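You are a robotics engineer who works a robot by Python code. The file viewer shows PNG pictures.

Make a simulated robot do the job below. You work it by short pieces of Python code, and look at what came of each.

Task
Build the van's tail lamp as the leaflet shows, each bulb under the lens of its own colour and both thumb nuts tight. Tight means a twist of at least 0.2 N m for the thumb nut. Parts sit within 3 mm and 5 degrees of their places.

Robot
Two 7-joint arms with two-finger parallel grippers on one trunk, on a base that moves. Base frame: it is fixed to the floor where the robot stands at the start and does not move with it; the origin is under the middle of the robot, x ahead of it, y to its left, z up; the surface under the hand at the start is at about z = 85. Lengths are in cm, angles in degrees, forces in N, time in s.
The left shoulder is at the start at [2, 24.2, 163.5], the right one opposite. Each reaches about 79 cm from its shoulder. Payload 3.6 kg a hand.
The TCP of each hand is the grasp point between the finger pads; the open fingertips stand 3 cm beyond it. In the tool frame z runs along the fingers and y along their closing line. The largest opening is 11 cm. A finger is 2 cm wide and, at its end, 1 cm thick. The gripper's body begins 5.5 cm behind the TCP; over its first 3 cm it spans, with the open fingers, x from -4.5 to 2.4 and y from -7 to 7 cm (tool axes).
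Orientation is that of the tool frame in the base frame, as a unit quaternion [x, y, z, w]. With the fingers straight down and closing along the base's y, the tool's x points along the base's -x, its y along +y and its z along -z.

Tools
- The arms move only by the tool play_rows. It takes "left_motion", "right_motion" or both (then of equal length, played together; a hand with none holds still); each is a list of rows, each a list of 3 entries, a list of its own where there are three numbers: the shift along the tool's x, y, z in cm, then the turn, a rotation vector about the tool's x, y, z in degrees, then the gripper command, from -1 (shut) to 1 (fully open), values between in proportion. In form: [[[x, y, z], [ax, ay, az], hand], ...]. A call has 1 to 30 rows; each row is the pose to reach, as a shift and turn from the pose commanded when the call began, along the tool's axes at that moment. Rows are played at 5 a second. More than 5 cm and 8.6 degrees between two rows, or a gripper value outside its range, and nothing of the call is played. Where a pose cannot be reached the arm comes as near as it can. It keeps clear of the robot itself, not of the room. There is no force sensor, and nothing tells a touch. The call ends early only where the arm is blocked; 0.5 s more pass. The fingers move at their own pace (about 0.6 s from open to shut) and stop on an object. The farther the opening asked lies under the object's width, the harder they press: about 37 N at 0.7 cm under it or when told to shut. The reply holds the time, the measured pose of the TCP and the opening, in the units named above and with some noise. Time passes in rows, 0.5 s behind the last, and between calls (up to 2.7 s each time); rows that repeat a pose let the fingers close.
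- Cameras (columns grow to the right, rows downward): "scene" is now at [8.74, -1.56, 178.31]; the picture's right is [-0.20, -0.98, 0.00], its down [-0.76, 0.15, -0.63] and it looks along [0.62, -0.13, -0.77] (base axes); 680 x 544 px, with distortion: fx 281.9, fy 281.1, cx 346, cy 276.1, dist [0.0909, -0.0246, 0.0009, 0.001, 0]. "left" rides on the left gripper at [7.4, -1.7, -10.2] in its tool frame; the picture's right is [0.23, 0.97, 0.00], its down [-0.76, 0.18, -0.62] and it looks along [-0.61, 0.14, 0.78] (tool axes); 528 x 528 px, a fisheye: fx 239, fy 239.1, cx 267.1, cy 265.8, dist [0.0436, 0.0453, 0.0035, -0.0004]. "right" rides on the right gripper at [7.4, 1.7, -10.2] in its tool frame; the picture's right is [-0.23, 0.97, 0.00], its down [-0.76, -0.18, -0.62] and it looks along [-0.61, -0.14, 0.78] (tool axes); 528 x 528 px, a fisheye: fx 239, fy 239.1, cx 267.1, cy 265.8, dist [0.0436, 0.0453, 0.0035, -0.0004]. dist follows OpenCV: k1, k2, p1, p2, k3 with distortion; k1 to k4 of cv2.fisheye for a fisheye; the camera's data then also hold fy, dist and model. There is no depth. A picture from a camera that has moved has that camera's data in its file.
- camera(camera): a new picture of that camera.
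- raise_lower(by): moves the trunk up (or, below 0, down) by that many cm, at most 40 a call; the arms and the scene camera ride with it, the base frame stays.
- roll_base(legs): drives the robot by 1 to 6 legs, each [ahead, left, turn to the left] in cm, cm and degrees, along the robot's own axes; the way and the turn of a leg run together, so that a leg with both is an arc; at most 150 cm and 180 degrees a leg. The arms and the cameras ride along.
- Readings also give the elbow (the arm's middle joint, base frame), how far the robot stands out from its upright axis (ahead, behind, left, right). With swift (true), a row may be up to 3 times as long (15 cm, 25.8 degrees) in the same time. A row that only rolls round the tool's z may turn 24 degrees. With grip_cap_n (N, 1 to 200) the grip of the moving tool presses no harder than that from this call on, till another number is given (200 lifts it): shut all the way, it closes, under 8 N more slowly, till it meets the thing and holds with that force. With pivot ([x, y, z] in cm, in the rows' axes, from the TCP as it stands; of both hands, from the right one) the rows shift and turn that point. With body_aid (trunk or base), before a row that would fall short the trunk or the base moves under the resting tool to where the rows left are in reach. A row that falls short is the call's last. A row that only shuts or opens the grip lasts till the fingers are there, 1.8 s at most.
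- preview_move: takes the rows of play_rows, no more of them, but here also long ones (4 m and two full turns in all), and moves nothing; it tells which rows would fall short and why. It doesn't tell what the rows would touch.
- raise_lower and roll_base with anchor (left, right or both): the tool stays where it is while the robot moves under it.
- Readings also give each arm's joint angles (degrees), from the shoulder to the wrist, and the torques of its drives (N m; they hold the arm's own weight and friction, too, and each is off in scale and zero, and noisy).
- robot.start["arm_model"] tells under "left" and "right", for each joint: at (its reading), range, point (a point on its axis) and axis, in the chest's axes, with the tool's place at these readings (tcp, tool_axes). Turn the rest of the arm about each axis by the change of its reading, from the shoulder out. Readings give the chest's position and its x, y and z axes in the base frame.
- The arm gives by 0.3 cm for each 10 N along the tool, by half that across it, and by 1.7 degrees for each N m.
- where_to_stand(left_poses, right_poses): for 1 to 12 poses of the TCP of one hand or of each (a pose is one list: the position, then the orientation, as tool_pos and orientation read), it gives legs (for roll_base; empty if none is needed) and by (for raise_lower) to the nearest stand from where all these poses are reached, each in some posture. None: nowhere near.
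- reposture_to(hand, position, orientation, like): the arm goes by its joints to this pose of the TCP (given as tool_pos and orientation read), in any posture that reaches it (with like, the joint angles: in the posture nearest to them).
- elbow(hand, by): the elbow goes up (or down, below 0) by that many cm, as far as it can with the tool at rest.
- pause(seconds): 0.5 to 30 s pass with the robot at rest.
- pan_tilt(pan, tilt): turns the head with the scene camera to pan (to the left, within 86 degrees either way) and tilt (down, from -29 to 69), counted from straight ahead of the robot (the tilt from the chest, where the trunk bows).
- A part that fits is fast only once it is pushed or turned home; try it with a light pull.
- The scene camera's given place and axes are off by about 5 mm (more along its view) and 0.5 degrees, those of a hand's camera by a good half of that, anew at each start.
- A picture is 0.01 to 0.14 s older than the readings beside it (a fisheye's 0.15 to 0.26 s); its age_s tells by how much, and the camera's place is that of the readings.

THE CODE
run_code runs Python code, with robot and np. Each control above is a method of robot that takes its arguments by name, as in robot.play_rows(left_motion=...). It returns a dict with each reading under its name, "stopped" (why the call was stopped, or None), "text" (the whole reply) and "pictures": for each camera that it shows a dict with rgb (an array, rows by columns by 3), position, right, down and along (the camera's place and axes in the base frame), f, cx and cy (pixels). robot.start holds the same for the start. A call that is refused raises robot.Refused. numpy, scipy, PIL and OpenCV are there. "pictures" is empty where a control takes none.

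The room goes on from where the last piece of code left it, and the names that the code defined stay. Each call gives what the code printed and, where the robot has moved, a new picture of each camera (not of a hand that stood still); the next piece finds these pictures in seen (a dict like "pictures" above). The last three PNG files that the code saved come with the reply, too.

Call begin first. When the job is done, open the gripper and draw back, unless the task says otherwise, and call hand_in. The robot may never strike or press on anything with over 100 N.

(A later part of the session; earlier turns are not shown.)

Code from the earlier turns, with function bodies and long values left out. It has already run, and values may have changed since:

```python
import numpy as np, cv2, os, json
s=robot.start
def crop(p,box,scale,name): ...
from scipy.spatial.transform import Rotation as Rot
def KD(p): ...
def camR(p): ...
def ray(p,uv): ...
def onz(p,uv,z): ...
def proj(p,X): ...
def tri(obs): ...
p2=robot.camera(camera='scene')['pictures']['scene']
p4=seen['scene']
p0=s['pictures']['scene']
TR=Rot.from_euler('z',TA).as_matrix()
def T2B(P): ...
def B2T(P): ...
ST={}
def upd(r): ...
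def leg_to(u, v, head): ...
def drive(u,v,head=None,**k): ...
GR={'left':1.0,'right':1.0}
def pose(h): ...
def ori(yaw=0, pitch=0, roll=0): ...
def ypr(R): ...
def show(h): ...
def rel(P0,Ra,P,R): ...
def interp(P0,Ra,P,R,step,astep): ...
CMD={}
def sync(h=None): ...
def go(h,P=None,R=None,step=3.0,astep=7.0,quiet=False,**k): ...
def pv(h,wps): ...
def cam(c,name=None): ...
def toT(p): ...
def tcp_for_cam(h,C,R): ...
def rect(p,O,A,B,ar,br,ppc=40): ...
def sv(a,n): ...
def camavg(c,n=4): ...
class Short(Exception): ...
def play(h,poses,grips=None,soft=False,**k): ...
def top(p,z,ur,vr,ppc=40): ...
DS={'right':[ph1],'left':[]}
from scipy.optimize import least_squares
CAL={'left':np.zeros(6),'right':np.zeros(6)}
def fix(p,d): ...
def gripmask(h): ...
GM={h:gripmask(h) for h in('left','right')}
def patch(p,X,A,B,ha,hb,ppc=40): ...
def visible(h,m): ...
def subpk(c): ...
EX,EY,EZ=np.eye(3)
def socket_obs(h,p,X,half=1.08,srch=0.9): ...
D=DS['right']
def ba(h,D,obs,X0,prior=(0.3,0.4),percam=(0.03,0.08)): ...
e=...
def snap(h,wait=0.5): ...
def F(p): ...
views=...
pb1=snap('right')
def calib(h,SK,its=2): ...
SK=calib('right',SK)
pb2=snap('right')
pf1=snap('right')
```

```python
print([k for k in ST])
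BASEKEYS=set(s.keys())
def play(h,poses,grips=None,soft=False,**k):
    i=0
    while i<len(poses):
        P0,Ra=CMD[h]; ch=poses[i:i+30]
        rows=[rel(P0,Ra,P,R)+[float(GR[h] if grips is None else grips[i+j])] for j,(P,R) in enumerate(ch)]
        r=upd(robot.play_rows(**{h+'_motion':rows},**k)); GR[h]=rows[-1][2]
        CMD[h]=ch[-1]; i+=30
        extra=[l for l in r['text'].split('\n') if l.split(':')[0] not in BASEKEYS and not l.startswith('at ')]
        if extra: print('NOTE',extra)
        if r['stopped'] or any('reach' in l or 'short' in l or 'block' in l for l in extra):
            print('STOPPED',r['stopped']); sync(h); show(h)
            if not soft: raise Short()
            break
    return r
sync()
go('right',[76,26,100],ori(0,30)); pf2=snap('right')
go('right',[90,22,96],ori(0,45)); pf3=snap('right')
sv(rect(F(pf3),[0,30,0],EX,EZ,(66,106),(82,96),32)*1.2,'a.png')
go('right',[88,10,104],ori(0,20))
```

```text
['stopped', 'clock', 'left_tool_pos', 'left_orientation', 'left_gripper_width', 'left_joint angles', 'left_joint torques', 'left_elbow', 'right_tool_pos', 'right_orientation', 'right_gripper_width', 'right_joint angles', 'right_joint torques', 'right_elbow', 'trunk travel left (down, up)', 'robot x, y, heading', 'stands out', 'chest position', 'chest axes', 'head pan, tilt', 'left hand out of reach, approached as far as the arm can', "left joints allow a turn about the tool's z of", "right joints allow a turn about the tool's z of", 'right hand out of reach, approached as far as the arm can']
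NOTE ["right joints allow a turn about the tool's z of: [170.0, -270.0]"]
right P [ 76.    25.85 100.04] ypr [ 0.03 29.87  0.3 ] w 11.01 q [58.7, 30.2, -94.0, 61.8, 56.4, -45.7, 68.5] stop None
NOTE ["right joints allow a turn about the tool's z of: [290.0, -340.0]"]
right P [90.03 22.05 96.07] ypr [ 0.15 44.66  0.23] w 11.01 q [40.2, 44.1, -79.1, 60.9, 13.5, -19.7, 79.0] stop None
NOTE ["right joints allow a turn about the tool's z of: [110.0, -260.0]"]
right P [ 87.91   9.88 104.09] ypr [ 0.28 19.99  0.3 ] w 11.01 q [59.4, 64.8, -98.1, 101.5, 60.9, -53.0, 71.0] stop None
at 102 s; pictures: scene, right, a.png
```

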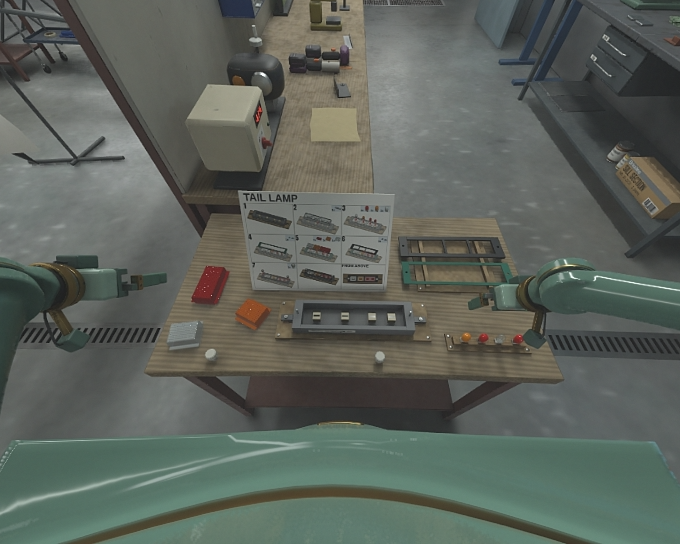

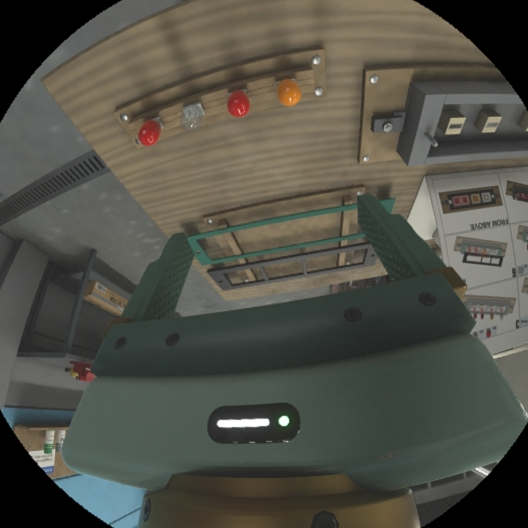

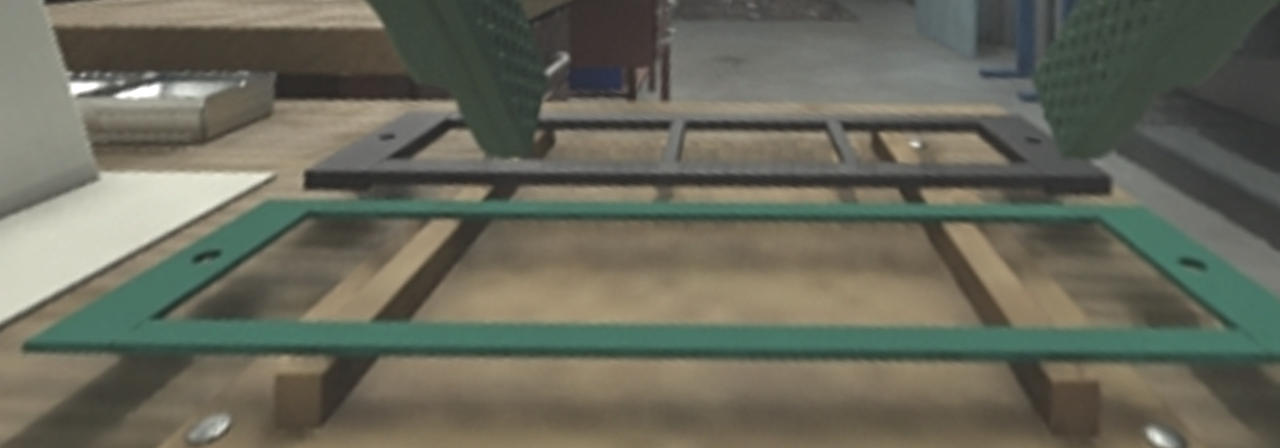

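```python
BASEKEYS|={"left joints allow a turn about the tool's z of", "right joints allow a turn about the tool's z of"}
go('left',[30,12,106],ori(0,20))
views=[([46,16,98],ori(0,0)),([46,22,102],ori(0,35)),([46,14,101],ori(0,5,20)),([44,14,101],ori(0,5,-20)),([44,6,101],ori(0,-12)),([40,12,99],ori(-45,0)),([38,14,99],ori(-90,0)),([42,14,103],ori(-90,25)),([38,14,100],ori(-130,0)),([44,10,100],ori(0,0)),([44,10,100],ori(45,0)),([46,12,100],ori(80,0)),([52,16,99],ori(0,10))]
for P,R in views:
    try:
        go('left',P,R); DS['left'].append(snap('left'))
    except Short: pass
SKL=calib('left',SK,3)
```

```text
left P [ 29.97  11.94 105.98] ypr [-0.09 20.17 -0.37] w 10.99 q [9.1, 9.5, -13.8, 104.3, 41.9, -110.5, 51.1] stop None
left P [46.2  15.93 97.98] ypr [-0.11  0.21 -0.27] w 10.99 q [34.0, -11.6, -22.8, 49.0, 34.4, -101.2, 56.1] stop None
left P [ 46.12  22.02 102.01] ypr [ 0.11 35.04  0.07] w 10.99 q [27.1, -2.3, -36.9, 67.8, 12.8, -73.5, 60.4] stop None
left P [ 46.23  14.03 101.05] ypr [ 0.11  5.09 19.72] w 10.99 q [22.5, -2.6, -20.9, 74.2, 53.4, -101.0, 51.1] stop None
left P [ 44.09  14.04 100.92] ypr [ -0.1    5.05 -20.  ] w 10.99 q [30.5, -11.5, -32.6, 58.6, 28.1, -119.2, 73.7] stop None
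left P [ 44.02   5.88 100.97] ypr [ -0.13 -11.84   0.18] w 10.99 q [19.0, -7.8, -22.4, 78.2, 59.0, -139.9, 78.5] stop None
left P [40.15 12.01 98.98] ypr [-45.45  -0.14   0.08] w 10.99 q [27.3, 6.2, -36.9, 72.8, 56.8, -111.9, 23.6] stop None
left P [38.1  13.95 98.92] ypr [-90.29  -0.11   0.02] w 10.99 q [33.2, 11.3, -44.1, 68.9, 63.1, -106.0, -22.3] stop None
left P [ 42.07  14.06 102.88] ypr [-90.13  25.01  -0.3 ] w 10.99 q [29.5, 13.6, -34.6, 75.6, 78.4, -97.9, -32.9] stop None
left P [38.11 13.91 99.99] ypr [-130.18   -0.05   -0.1 ] w 10.99 q [35.7, 14.0, -49.3, 71.0, 67.8, -105.9, -58.6] stop None
left P [44.2  10.02 99.86] ypr [ 0.37 -0.18 -0.14] w 10.99 q [21.0, -4.4, -27.5, 76.2, 46.1, -119.1, 68.3] stop None
left P [44.13 10.04 99.95] ypr [45.25 -0.16 -0.04] w 10.99 q [19.4, -7.4, -22.9, 76.5, 41.4, -119.3, 109.7] stop None
left P [46.16 11.93 99.93] ypr [79.93  0.16  0.2 ] w 10.99 q [24.4, -9.4, -24.5, 68.6, 39.8, -115.1, 144.0] stop None
left P [52.23 15.98 98.87] ypr [-0.33  9.92  0.06] w 10.99 q [38.3, -7.9, -50.2, 51.2, 43.7, -90.5, 70.8] stop None
33 0.09058143701420833 [-0.02 -0.17  0.18 -0.28  0.26 -0.16] [0.06 0.08 0.07 0.14 0.15 0.14]
[[43.72 14.58 88.  ]
 [51.92 14.5  88.  ]
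 [59.73 14.43 88.02]
 [65.29 14.37 88.06]]
[[ 0.01 -0.02  0.01  0.03  0.05  0.04]
 [-0.   -0.    0.   -0.    0.    0.  ]
 [-0.03 -0.01 -0.02  0.07 -0.14 -0.02]
 [-0.01  0.04  0.   -0.08 -0.02 -0.04]
 [ 0.01  0.02 -0.02 -0.08 -0.01 -0.  ]
 [ 0.03 -0.    0.01 -0.    0.1   0.  ]
 [ 0.   -0.   -0.    0.01  0.01  0.  ]
 [ 0.01 -0.01 -0.01  0.04  0.06 -0.01]
 [-0.02  0.03  0.01 -0.12 -0.07  0.02]
 [ 0.02 -0.01  0.01  0.02  0.1   0.02]
 [-0.02 -0.05 -0.02  0.21 -0.07 -0.01]
 [ 0.    0.02  0.02 -0.06  0.01 -0.01]
 [-0.   -0.    0.02 -0.01 -0.01  0.02]]
at 136 s; pictures: scene, left
```

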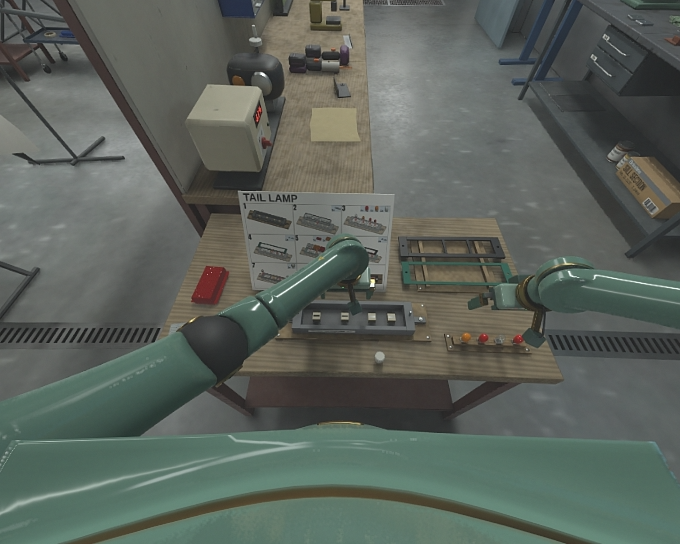

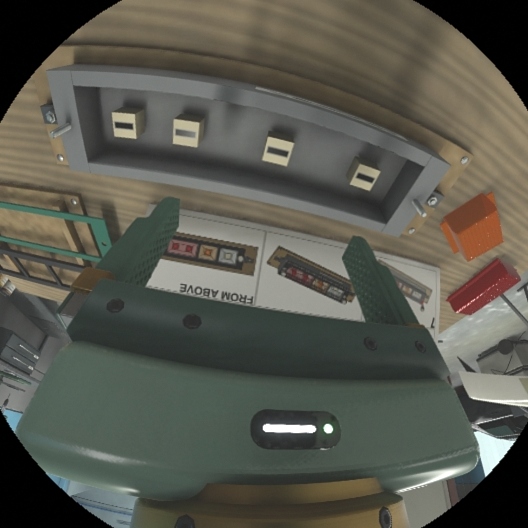

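```python
def grid(img,ar,br,ppc,stepc=1,col=(255,255,0),lab=True):
    im=np.ascontiguousarray(np.clip(img,0,255).astype(np.uint8))
    for a in np.arange(np.ceil(ar[0]),ar[1],stepc):
        x=int(round((a-ar[0])*ppc)); cv2.line(im,(x,0),(x,8),col,1)
        if lab: cv2.putText(im,'%g'%a,(x-8,20),0,0.35,col,1)
    for b in np.arange(np.ceil(br[0]),br[1],stepc):
        y=int(round((br[1]-b)*ppc)); cv2.line(im,(0,y),(8,y),col,1)
        if lab: cv2.putText(im,'%g'%b,(10,y+4),0,0.35,col,1)
    return im
def edge(p,P1,P2,N,srch=0.5,sign=0,ch=None,ppc=50,h=None):
    # offset along N of the strongest edge near segment P1-P2
    P1,P2,N=[np.array(a,float) for a in(P1,P2,N)]
    L=np.linalg.norm(P2-P1); A=(P2-P1)/L
    im,m=patch(p,(P1+P2)/2,N,A,srch,L/2,ppc)
    if h and not visible(h,m[::5,::5]): return None
    g=(im.mean(2) if ch is None else im@np.array(ch,np.float32)).mean(0)
    d=np.gradient(cv2.GaussianBlur(g[None],(0,0),1.5)[0]); d=abs(d) if sign==0 else d*sign
    i=np.argmax(d[2:-2])+2; dx=(d[i-1]-d[i+1])/(2*(d[i-1]-2*d[i]+d[i+1])+1e-9)
    return (i+np.clip(dx,-1,1)-(len(g)-1)/2)/ppc, d[i]
def edge3(views,P1,P2,N,srch=0.5,sign=0,ch=None,minstr=0.4,verbose=False):
    # solves offset along N and in z of a horizontal edge
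    P1,P2,N=[np.array(a,float) for a in(P1,P2,N)]; M=(P1+P2)/2; A=[];b=[]
    for p in views:
        q=F(p); e=edge(q,P1,P2,N,srch,sign,ch,h=p['h'])
        if e is None or e[1]<minstr: continue
        c=q['position']-(M+e[0]*N); A.append([1,-(c@N)/c[2]]); b.append(e[0])
    A=np.array(A);b=np.array(b)
    if len(b)<2: return None
    r=least_squares(lambda x:A@x-b,[0,0],loss='cauchy',f_scale=0.03)
    if verbose: print(np.c_[A[:,1],b,r.fun].T)
    return M+r.x[0]*N+r.x[1]*EZ, len(b), float(np.median(abs(r.fun)).round(3))
D=DS['right']
sv(np.vstack([grid(top(F(D[i]),89.5,(34,76),(8,21),30)*1.3,(34,76),(8,21),30) for i in (0,7,8,11)]),'a.png')
```

```text
at 136 s; pictures: a.png
```

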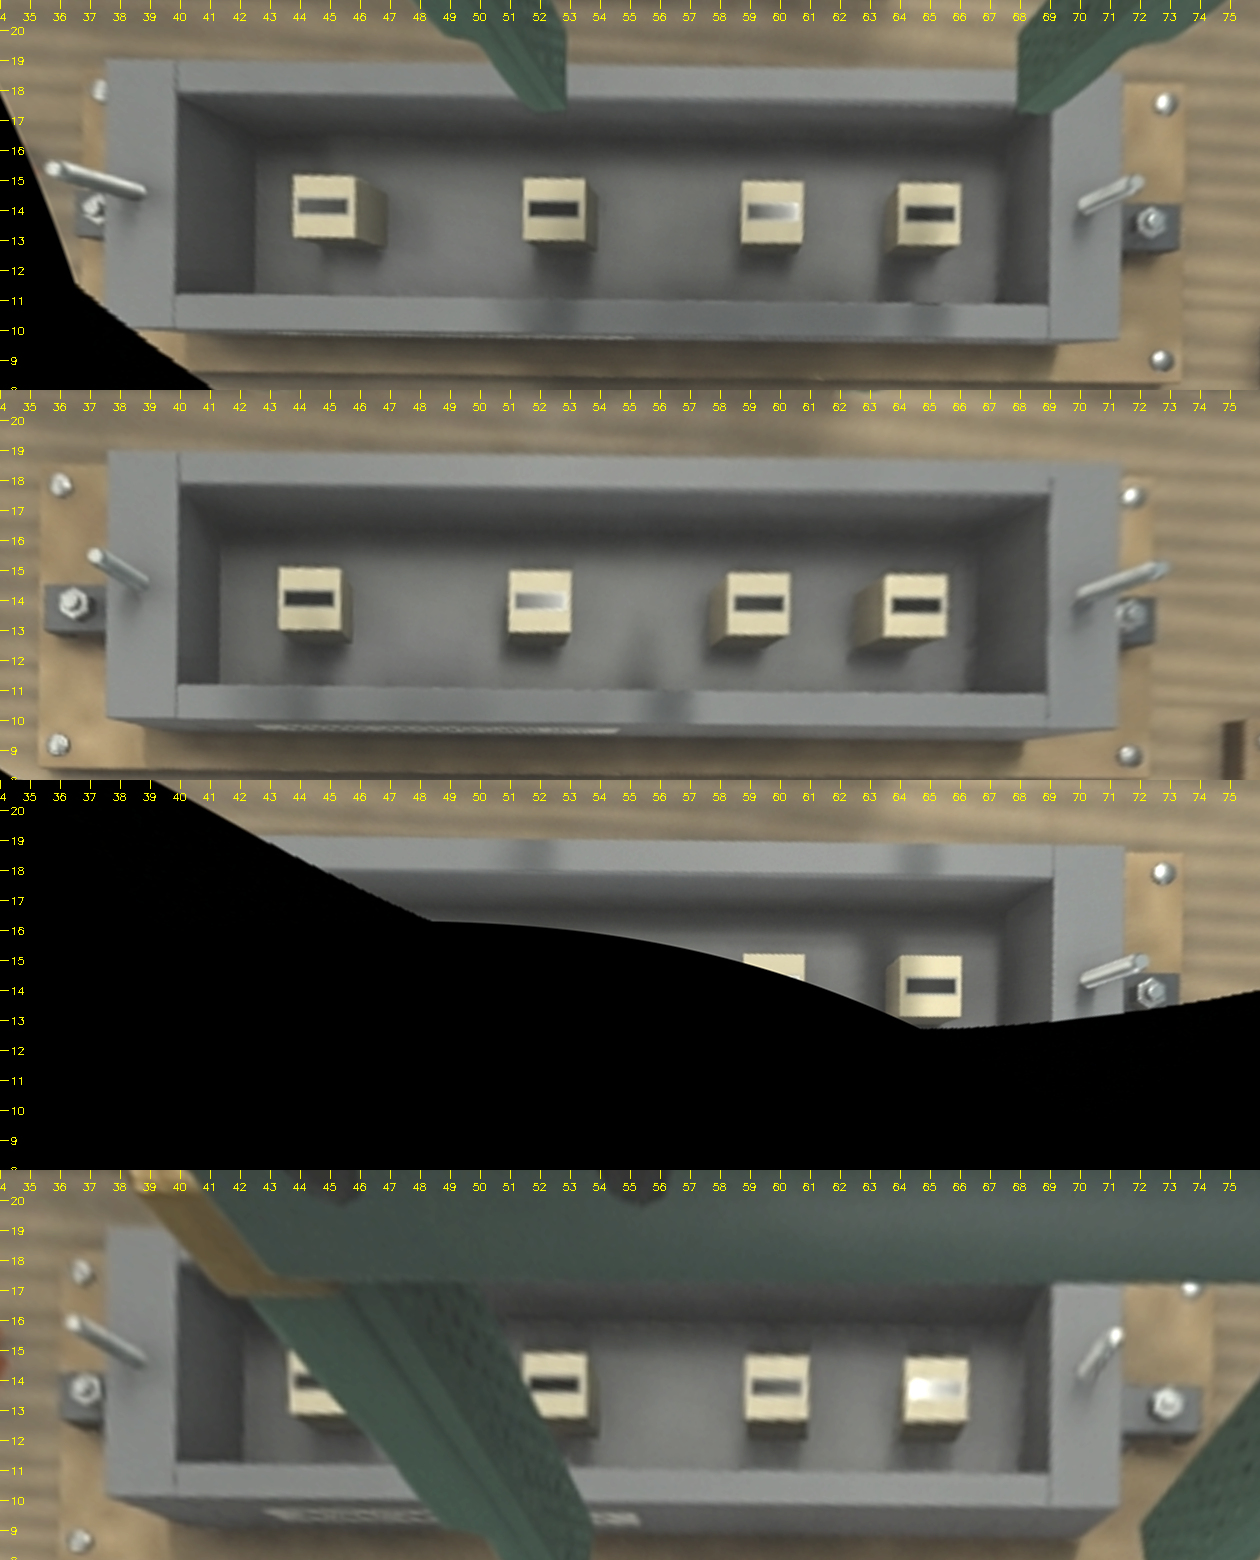

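```python
HA=np.radians(-0.66); HU=np.array([np.cos(HA),np.sin(HA),0]); HV=np.array([-np.sin(HA),np.cos(HA),0])
for h,c in(('right',np.array([54.45,14.37,0])),('left',np.array([54.3,14.47,0]))):
    H=lambda a,b,z: c+a*HU+b*HV+z*EZ
    z=89.4 if h=='right' else 89.15
    for n,(a,b,N,sg) in dict(inL=(H(-14.5,-2,z),H(-14.5,2,z),HU,-1),inR=(H(14.5,-2,z),H(14.5,2,z),HU,1),
        inN=(H(-4,-3.35,z),H(4,-3.35,z),HV,-1),inF=(H(-4,3.35,z),H(4,3.35,z),HV,1),outF=(H(-4,4.5,z),H(4,4.5,z),HV,0),outR=(H(16.9,-4,z),H(16.9,-1.5,z),HU,0),outL=(H(-16.9,-4,z),H(-16.9,-1.5,z),HU,0)).items():
        e=edge3(DS[h],a,b,N,0.35,sg)
        if e: print(h,n,np.array([(e[0]-c)@HU,(e[0]-c)@HV,e[0][2]]),e[1:])
def pk(p,z,xy): return proj(F(p),[xy[0],xy[1],z])
def trir(l): return tri([(F(p),pk(p,z,xy)) for p,z,xy in l])
print('studL',trir([(D[0],89.5,(35.78,15.38)),(D[7],89.5,(37.15,15.5)),(D[11],89.5,(36.43,15.92))]))
print('studR',trir([(D[0],89.5,(71.9,14.92)),(D[7],89.5,(72.75,15.02)),(D[8],89.5,(72.05,14.92)),(D[11],89.5,(71.2,15.5))]))
print('screw',trir([(D[0],89.5,(72.75,9.02)),(D[7],89.5,(71.6,8.82))]))
print('floorL',trir([(D[0],89.5,(42.5,13)),(D[7],89.5,(41.3,12.9))]))
sv(np.hstack([grid(top(F(D[i]),91.7,(67,73),(11,17),60)*1.3,(67,73),(11,17),60) for i in (2,3,4,13)]),'a.png')
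```

```text
right inL [-14.67   0.    89.41] (6, 0.051)
right inR [14.56 -0.   89.5 ] (14, 0.035)
right inN [-0.   -3.3  89.11] (8, 0.021)
right inF [ 0.    3.45 89.36] (6, 0.038)
right outF [-0.    4.54 89.34] (6, 0.023)
right outR [16.91 -2.75 89.45] (13, 0.038)
right outL [-16.93  -2.75  89.46] (3, 0.009)
left inL [-14.62   0.    89.19] (10, 0.017)
left inR [14.67  0.   89.21] (6, 0.055)
left inN [-0.   -3.35 89.15] (8, 0.016)
left inF [ 0.    3.38 89.33] (6, 0.025)
left outF [-0.    4.48 89.23] (6, 0.006)
left outR [17.59 -2.75 88.64] (3, 0.003)
left outL [-16.96  -2.75  89.16] (12, 0.051)
studL (array([38.81, 14.49, 91.85]), [0.11, 0.29, 0.21])
studR (array([70.26, 14.21, 91.67]), [0.68, 0.82, 1.84, 0.31])
screw (array([75.83,  9.12, 85.69]), [0.37, 0.33])
floorL (array([39.97, 13.7 , 86.74]), [0.32, 0.33])
at 136 s; pictures: a.png
```

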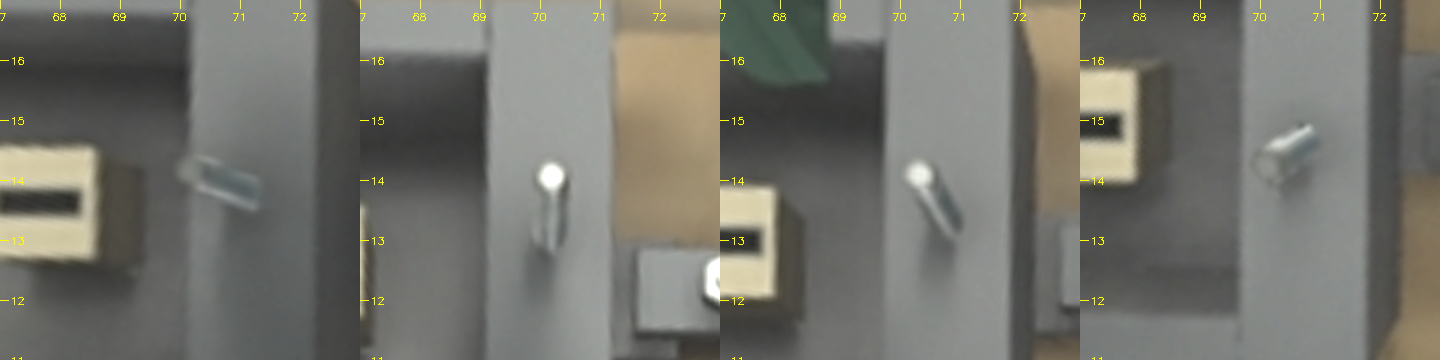

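```python
HC={'right':np.array([54.45,14.39,89.4]),'left':np.array([54.32,14.48,89.18])}
go('left',[36,5,106],ori(0,15))
go('right',[68,5,106],ori(0,15))
r=upd(robot.elbow(hand='right',by=-20)); print(r['text'])
r=upd(robot.raise_lower(by=8)); sync()
r=drive(51,-42); r=drive(-5,-42); r=drive(-5,-42,15); r=drive(-27,-36,15); r=drive(-46,24,15)
sync(); print(r['text'])
```

```text
left P [ 36.21   4.87 105.89] ypr [-0.36 15.31 -0.18] w 10.99 q [13.2, 23.9, -40.4, 113.7, 55.7, -117.5, 84.1] stop None
right P [ 68.04   5.01 106.18] ypr [-0.07 14.85  0.09] w 11.01 q [61.0, 42.0, -99.4, 114.7, 66.1, -85.8, 109.0] stop None
clock: 141.4
left_tool_pos: [50.65, -42.83, 105.77]
left_orientation: [-0.603, 0.787, 0.082, 0.104]
left_gripper_width: 10.99
left_joint angles: [13.3, 23.8, -40.3, 113.8, 56.0, -118.0, 84.4]
left_joint torques: [8.36, 0.81, 3.28, 4.71, -0.12, 0.15, -0.24]
left_elbow: [24.96, -62.34, 118.77]
right_tool_pos: [81.57, -51.03, 105.93]
right_orientation: [-0.603, 0.788, 0.078, 0.101]
right_gripper_width: 11.01
right_joint angles: [4.1, 12.5, -24.2, 114.5, 49.4, -123.2, 70.5]
right_joint torques: [8.22, -0.57, 2.18, 6.42, 0.04, 0.11, 0.0]
right_elbow: [86.91, -82.49, 116.29]
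right hand out of reach, approached as far as the arm can: row 1
trunk travel left (down, up): [-58.1, 18.2]
robot x, y, heading: [55.96, -81.99, 75.1]
stands out: [39.1, 31.7, 42.4, 36.2]
chest position: [56.17, -81.34, 146.78]
chest axes: [[0.2559, 0.9667, -0.0095], [-0.9667, 0.2559, -0.0006], [0.0019, 0.0093, 1.0]]
head pan, tilt: [-0.1, 54.9]
base [ 51.07 -41.6 ] 90.2 None
base [ -4.75 -42.04] 90.3 None
base [ -5.09 -42.52] 15.199999999999998 None
base [-27.03 -35.46] 15.399999999999999 None
base [-45.39  24.26] 14.799999999999999 None
clock: 159.4
left_tool_pos: [13.17, 12.3, 113.82]
left_orientation: [0.006, 0.991, 0.001, 0.132]
left_gripper_width: 10.99
left_joint angles: [6.3, 14.1, -29.2, 113.2, 49.5, -121.7, 73.9]
left_joint torques: [7.65, 0.09, 2.2, 4.88, -0.03, 0.16, -0.25]
left_elbow: [-15.24, 27.36, 124.66]
right_tool_pos: [13.03, -19.75, 114.08]
right_orientation: [0.004, 0.992, -0.001, 0.129]
right_gripper_width: 11.01
right_joint angles: [4.1, 12.3, -24.5, 114.0, 48.9, -122.9, 70.4]
right_joint torques: [8.01, -0.55, 2.51, 6.22, -0.03, 0.11, 0.01]
right_elbow: [-16.52, -32.63, 124.39]
trunk travel left (down, up): [-66.1, 10.3]
robot x, y, heading: [-22.96, -3.02, -0.2]
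stands out: [39.1, 29.4, 37.1, 36.0]
chest position: [-23.08, -2.9, 154.77]
chest axes: [[1.0, -0.0048, -0.0027], [0.0048, 1.0, -0.0006], [0.0027, 0.0006, 1.0]]
head pan, tilt: [0.0, 54.9]
at 159 s; pictures: scene, right, left
```

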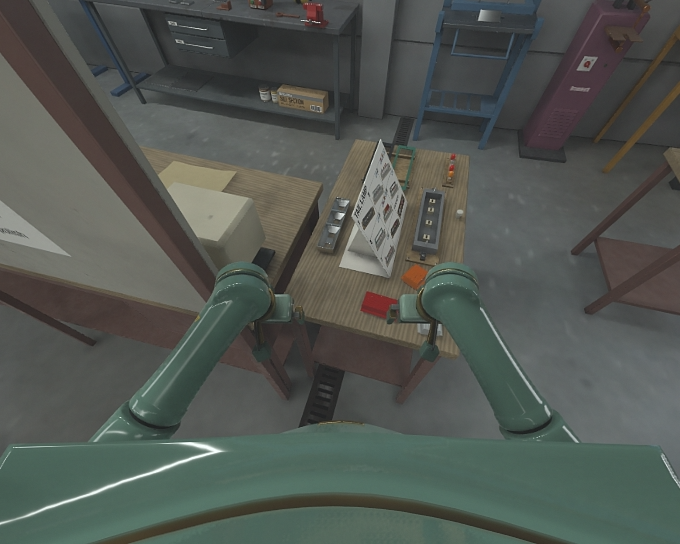

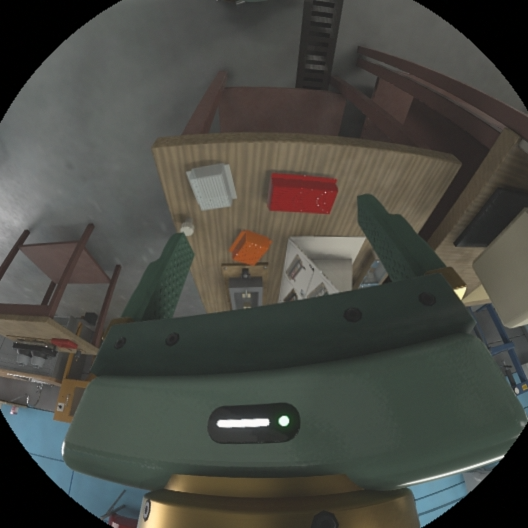

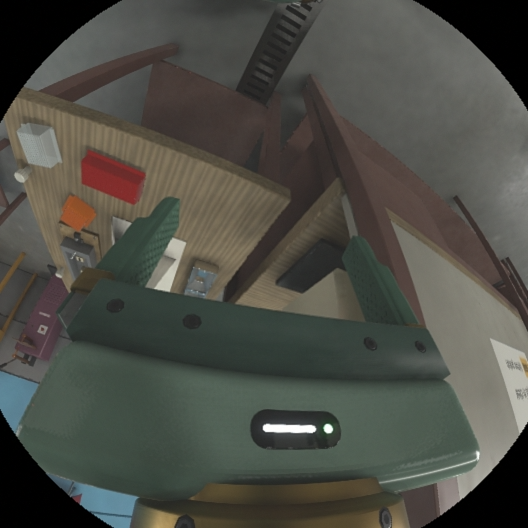

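```python
p5=toT(seen['scene']); P0=toT(p0); PL0=toT(s['pictures']['left']); P2=toT(p2); P4=toT(p4)
crop(p5,(150,130,480,380),3.5,'a.png')
print('refl near-left',onz(P0,(292,340.5),87.5),'near-right',onz(P0,(311,341),87.5),'far-left',onz(P0,(305,276),87.5),'far-right',onz(P0,(319,277),87.5))
print('bench corner',tri([(P0,(288,263)),(p5,(323,183))]))
print('box top corners',tri([(P0,(193,320)),(p5,(250,199))]),tri([(P0,(116,317)),(p5,(177,184))]))
print('box near',onz(P0,(178,392),112))
print('post',tri([(toT(seen['left']),(311,76)),(p5,(289,398))]), onz(P2,(557,127),172),onz(P2,(557,127),165))
def Bpose(P,R): return T2B(P).tolist()+Rot.from_matrix(TR@R).as_quat().tolist()
for R in (ori(-90,0),ori(-90,20)):
    print(robot.where_to_stand(left_poses=[Bpose([45,48,90],R),Bpose([45,48,100],R)])['text'])
```

```text
refl near-left [28.88 55.47 87.5 ] near-right [29.06 48.85 87.5 ] far-left [58.05 55.52 87.5 ] far-right [57.88 49.65 87.5 ]
bench corner (array([62.99, 63.26, 89.57]), [0.03, 0.03])
box top corners (array([ 21.4 ,  73.91, 112.46]), [9.53, 7.85]) (array([ 21.32,  95.53, 112.49]), [1.56, 1.21])
box near [  3.62  72.28 112.  ]
post (array([-13.72,  61.28,  20.46]), [0.0, 0.0]) [-11.19  64.59 172.  ] [  1.11  87.02 165.  ]
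legs: [[22.5, 0.0, 0.0], [0.0, 0.0, -60.0]]
by: -40.0
legs: [[22.5, 0.0, 0.0], [0.0, 0.0, -30.0]]
by: -40.0
at 159 s; pictures: scene, a.png
```

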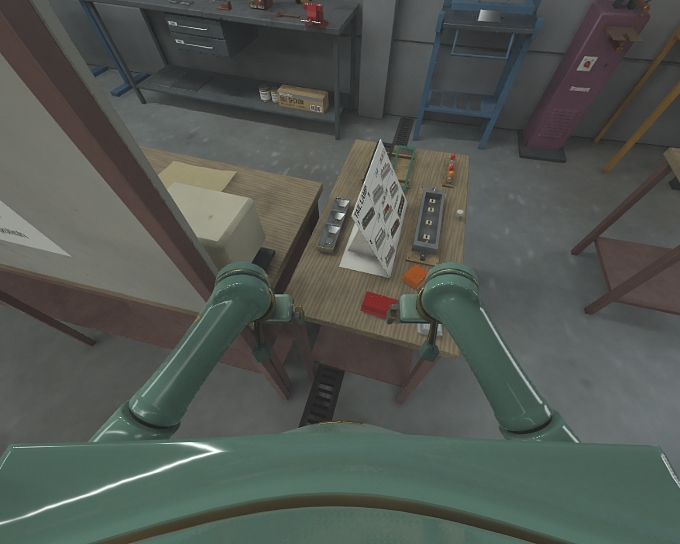

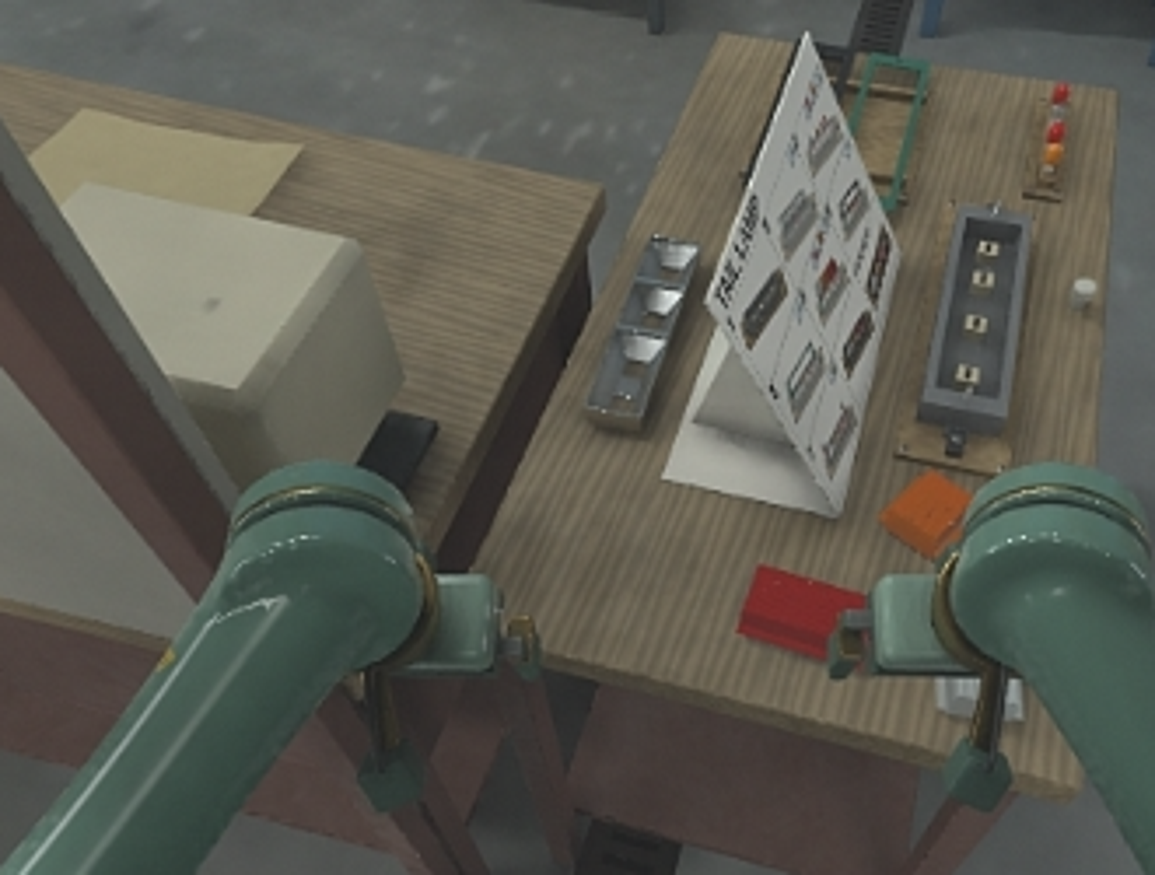

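```python
P,R=CMD['right']; print(P,ypr(R))
go('right',P+[2,0,-6],ori(-75,-8)); pbz=snap('right')
x,y,hd=ST['robot x, y, heading']; bc=B2T([x,y,0]); print(bc)
sv(np.hstack([grid(top(F(pbz),z,(-85,25),(-25,80),6)*1.3,(-85,25),(-25,80),6,5) for z in (8,25)]),'a.png')
```

```text
[ -6.29  17.41 114.08] [-75.45  14.82   0.06]
right P [ -4.54  17.36 107.95] ypr [-75.    -7.91   0.  ] w 11.01 q [15.8, 4.9, -19.1, 85.1, 62.1, -134.2, 68.9] stop None
[-45.38  24.25   0.  ]
at 161 s; pictures: scene, right, a.png
```

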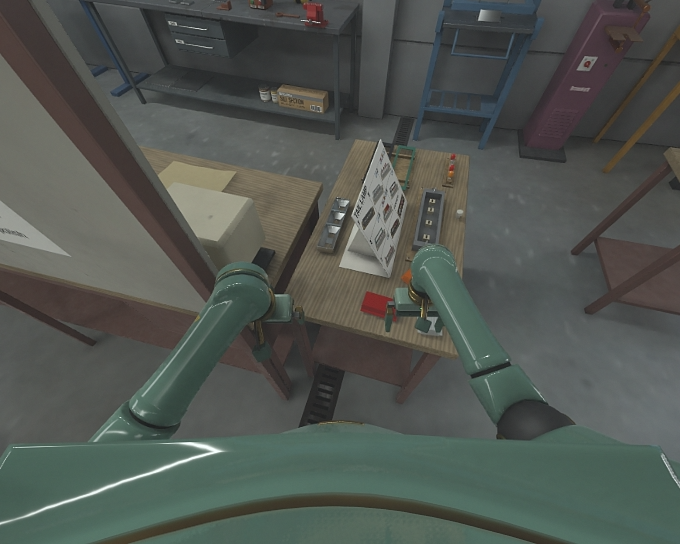

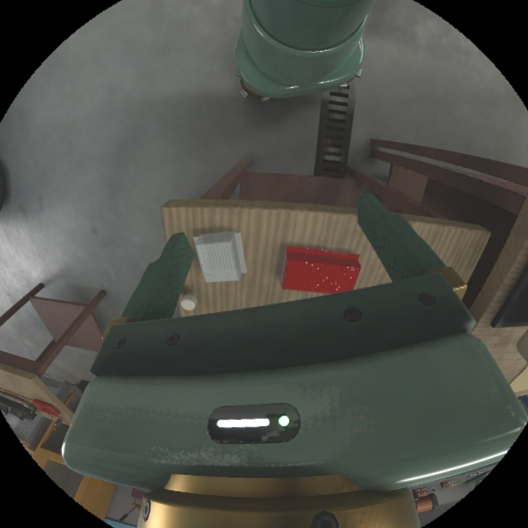

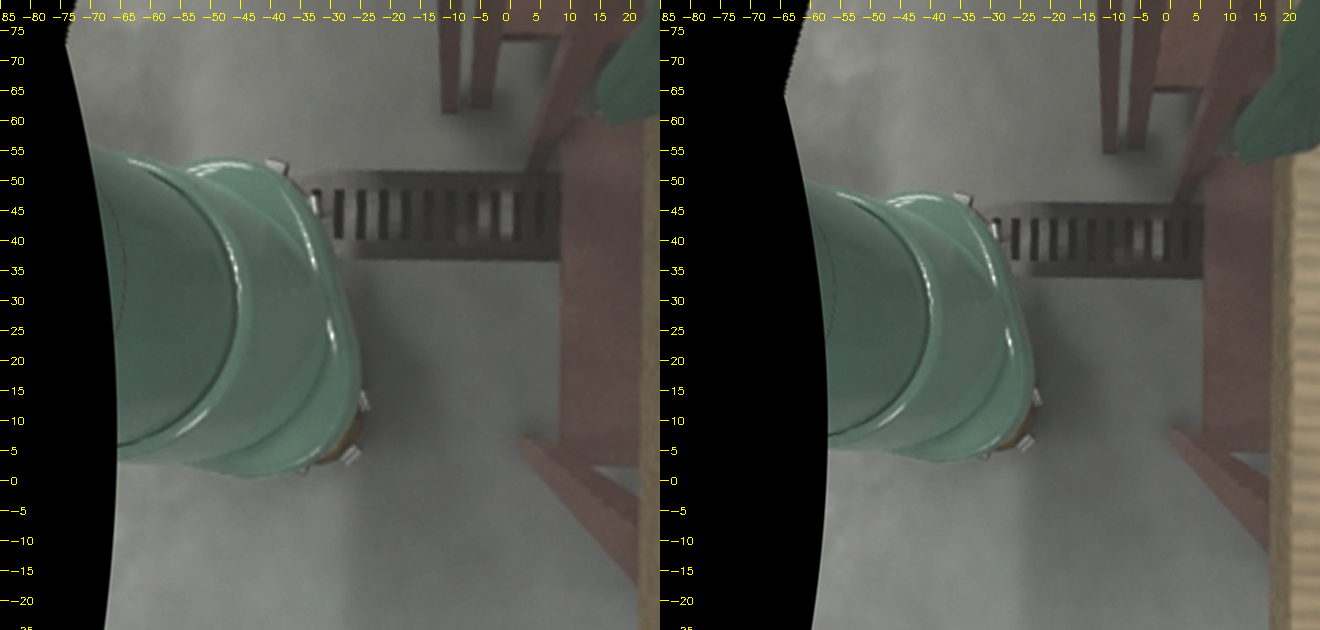

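```python
go('right',[-7,17,114],ori(-75,20))
r=drive(-45,24,-60); r=drive(-45,37); r=drive(-30,37); sync()
print(r['text']); show('left'); print(B2T(ST['left_elbow']),B2T(ST['chest position']))
```

```text
right P [ -7.11  16.84 113.98] ypr [-75.12  19.92  -0.02] w 11.01 q [0.6, 15.2, -26.1, 117.8, 42.3, -114.6, 67.8] stop None
base [-45.02  24.06] -60.400000000000006 None
base [-44.74  36.78] -60.2 None
base [-30.53  37.2 ] -60.5 None
clock: 170.0
left_tool_pos: [18.83, -25.64, 113.8]
left_orientation: [0.608, 0.783, -0.079, 0.106]
left_gripper_width: 10.99
left_joint angles: [6.3, 14.1, -29.2, 113.2, 49.5, -121.7, 73.9]
left_joint torques: [7.65, -0.18, 2.17, 5.02, 0.03, 0.16, -0.27]
left_elbow: [26.42, 5.82, 124.68]
right_tool_pos: [-12.39, -33.19, 114.01]
right_orientation: [0.601, 0.781, -0.105, 0.136]
right_gripper_width: 11.01
right_joint angles: [0.7, 15.1, -26.2, 117.7, 42.2, -114.7, 67.8]
right_joint torques: [7.53, -0.13, 2.84, 6.08, -0.05, 0.05, 0.0]
right_elbow: [-33.98, -7.19, 124.21]
trunk travel left (down, up): [-66.1, 10.3]
robot x, y, heading: [-5.26, 5.63, -75.5]
stands out: [39.2, 31.9, 37.2, 37.6]
chest position: [-5.09, 5.35, 154.68]
chest axes: [[0.2546, -0.967, -0.0036], [0.967, 0.2546, -0.0014], [0.0023, -0.0031, 1.0]]
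head pan, tilt: [0.0, 54.9]
left P [  0.84  13.23 113.8 ] ypr [-150.7    15.19   -0.31] w 10.99 q [6.3, 14.1, -29.2, 113.2, 49.5, -121.7, 73.9] stop None
[  0.02  45.58 124.68] [-30.29  36.97 154.68]
at 170 s; pictures: scene, right, left
```

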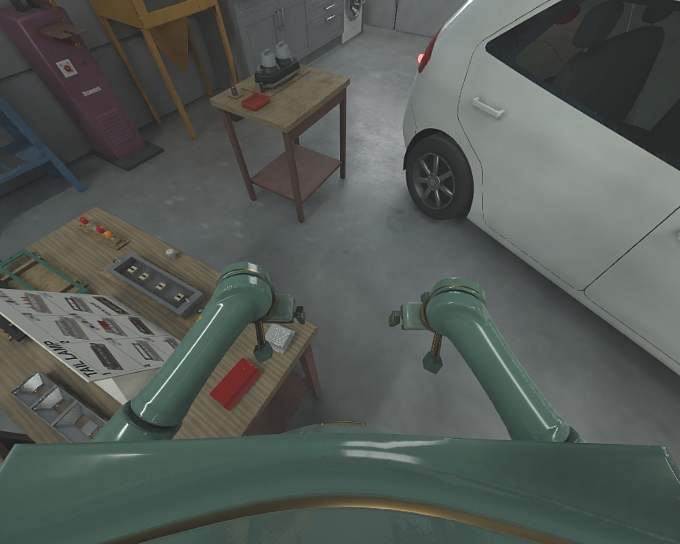

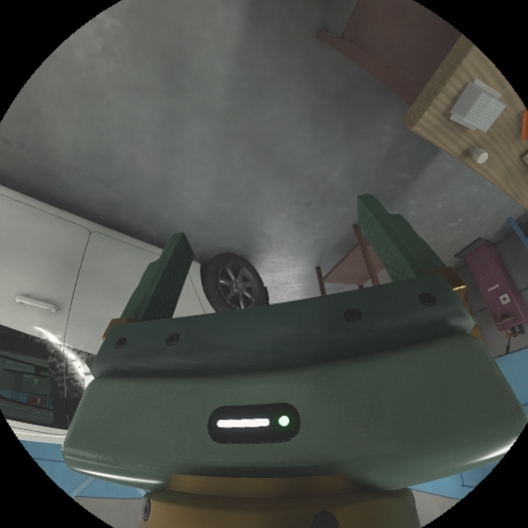

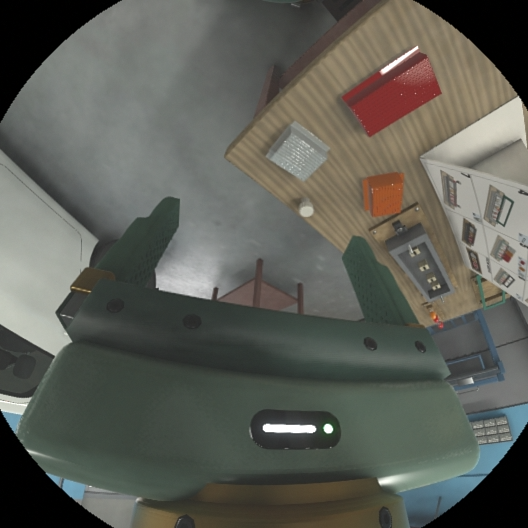

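```python
def show(h):
    P,R=pose(h); print(h,'P',P,'ypr',ypr(R),'w',ST[h+'_gripper_width'],'q',ST[h+'_joint angles'],'elb',B2T(ST[h+'_elbow']).round(0))
robot.pan_tilt(pan=65,tilt=50)
pv('left',[([20,22,120],ori(-125,25)),([32,38,120],ori(-105,25)),([35,52,119],ori(-90,25))])
go('left',[20,22,120],ori(-125,25))
go('left',[32,38,120],ori(-105,25))
go('left',[35,52,119],ori(-90,25))
```

```text
every row is in reach
left P [ 19.98  21.92 120.2 ] ypr [-125.15   24.84   -0.02] w 10.99 q [-0.8, 29.6, -1.4, 120.7, 56.1, -117.9, 77.7] elb [  6.  53. 127.]
left P [ 31.75  38.04 120.07] ypr [-105.1    25.04    0.2 ] w 10.99 q [-19.1, 37.0, 27.9, 114.0, 60.7, -104.9, 70.6] elb [  6.  62. 131.]
left P [ 34.83  51.99 118.85] ypr [-90.14  24.84   0.2 ] w 10.99 q [-31.5, 32.9, 47.7, 107.4, 61.5, -97.1, 63.3] elb [  2.  67. 132.]
at 177 s; pictures: scene, left
```

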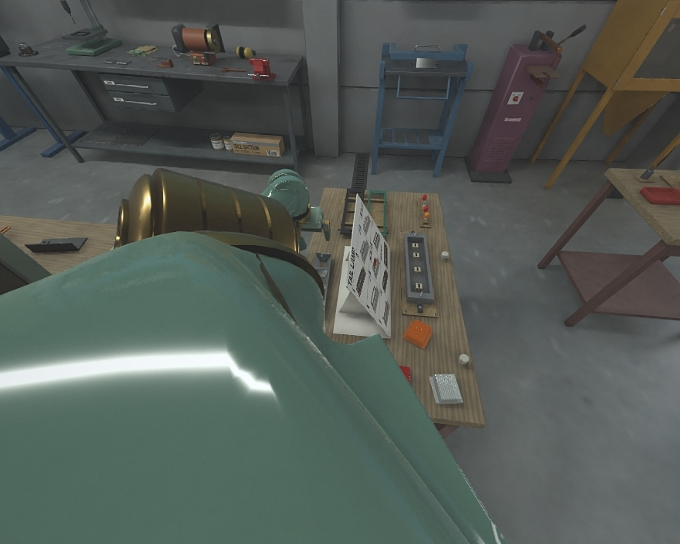

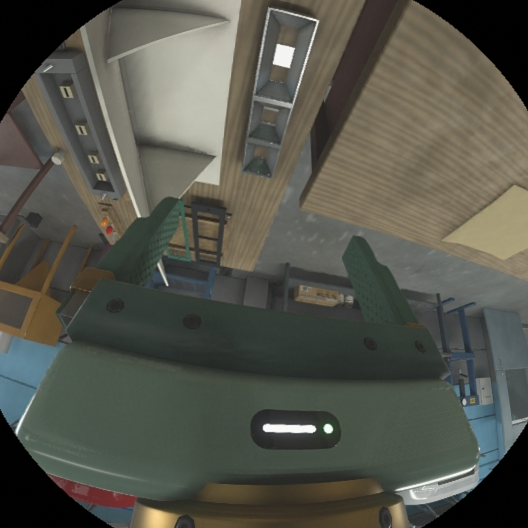

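```python
pv('left',[([41,52,116],ori(-90,20)),([43.5,52.3,113],ori(-90,0))])
go('left',[41,52,116],ori(-90,20)); pr1=snap('left')
go('left',[42,52.3,113],ori(-90,0)); pr2=snap('left')
sv(grid(top(F(pr2),87.6,(24,64),(42,62),30)*1.2,(24,64),(42,62),30),'a.png')
```

```text
every row is in reach
left P [ 40.83  52.03 115.92] ypr [-90.27  20.11   0.09] w 10.99 q [-21.4, 41.8, 41.3, 86.0, 63.3, -91.8, 55.4] elb [  8.  64. 134.]
left P [ 41.86  52.22 112.92] ypr [-90.17  -0.21   0.14] w 10.99 q [-3.9, 51.1, 29.3, 56.9, 78.2, -103.8, 49.4] elb [ 14.  59. 136.]
at 180 s; pictures: scene, left, a.png
```

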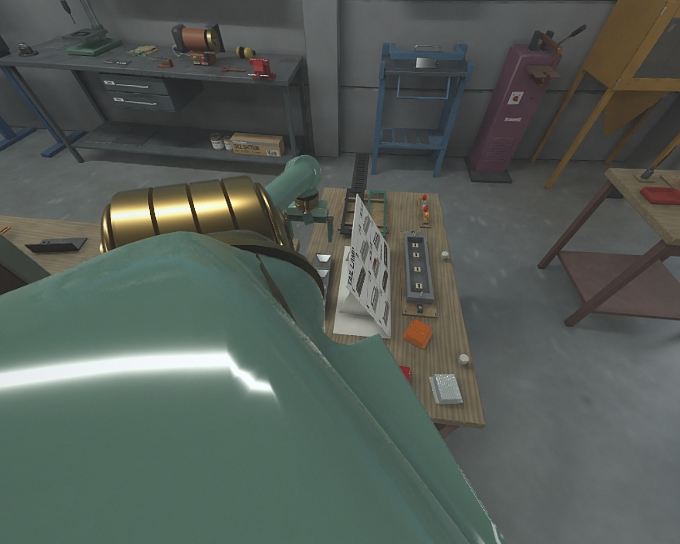

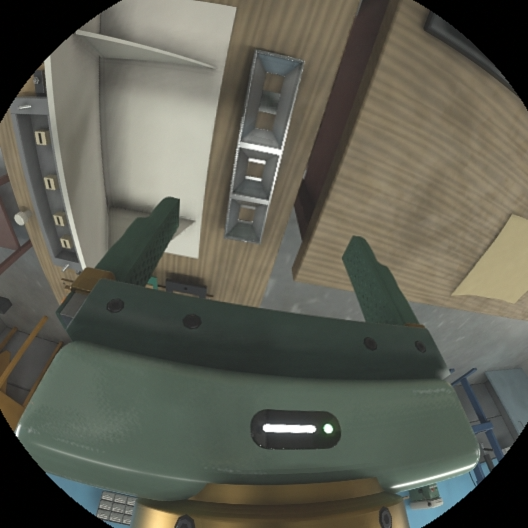

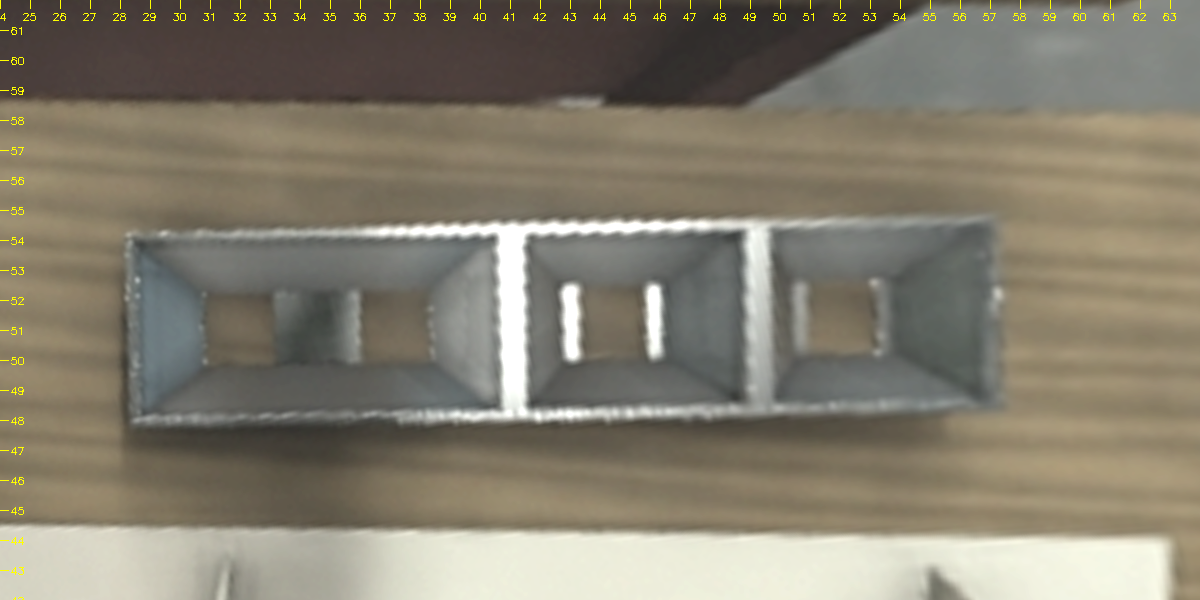

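```python
go('left',[42.8,51.5,113],ori(-89,0))
r=upd(robot.raise_lower(by=-12)); sync(); show('left'); print(B2T(ST['chest position']),ST['chest axes'],ST['stands out'])
pr3=snap('left')
r=upd(robot.raise_lower(by=-6)); sync(); show('left'); print(B2T(ST['chest position']),ST['chest axes'],ST['stands out'])
pr4=snap('left')
sv(np.vstack([grid(top(F(p),87.6,(24,64),(45,58),30)*1.2,(24,64),(45,58),30) for p in (pr1,pr3,pr4)]),'a.png')
```

```text
left P [ 42.69  51.49 113.02] ypr [-89.14  -0.21   0.14] w 10.99 q [0.0, 51.7, 26.9, 54.0, 77.0, -103.2, 49.7] elb [ 15.  58. 136.]
left P [ 42.6   51.49 101.13] ypr [-89.25  -0.1    0.13] w 10.99 q [-2.5, 54.0, 24.0, 54.7, 81.1, -100.3, 50.2] elb [ 15.  58. 125.]
[-30.39  36.61 142.71] [[0.2544, -0.967, -0.0166], [0.9671, 0.2545, -0.0001], [0.0043, -0.016, 0.9999]] [37.7, 31.8, 76.1, 37.8]
left P [42.56 51.61 95.11] ypr [-89.14  -0.1    0.13] w 10.99 q [-6.5, 57.4, 20.4, 56.4, 86.8, -96.3, 51.1] elb [ 16.  59. 121.]
[-29.97  36.02 136.65] [[0.2543, -0.9665, -0.0343], [0.9671, 0.2544, -0.0002], [0.0089, -0.0331, 0.9994]] [37.8, 31.8, 76.1, 37.8]
at 185 s; pictures: scene, right, left, a.png
```

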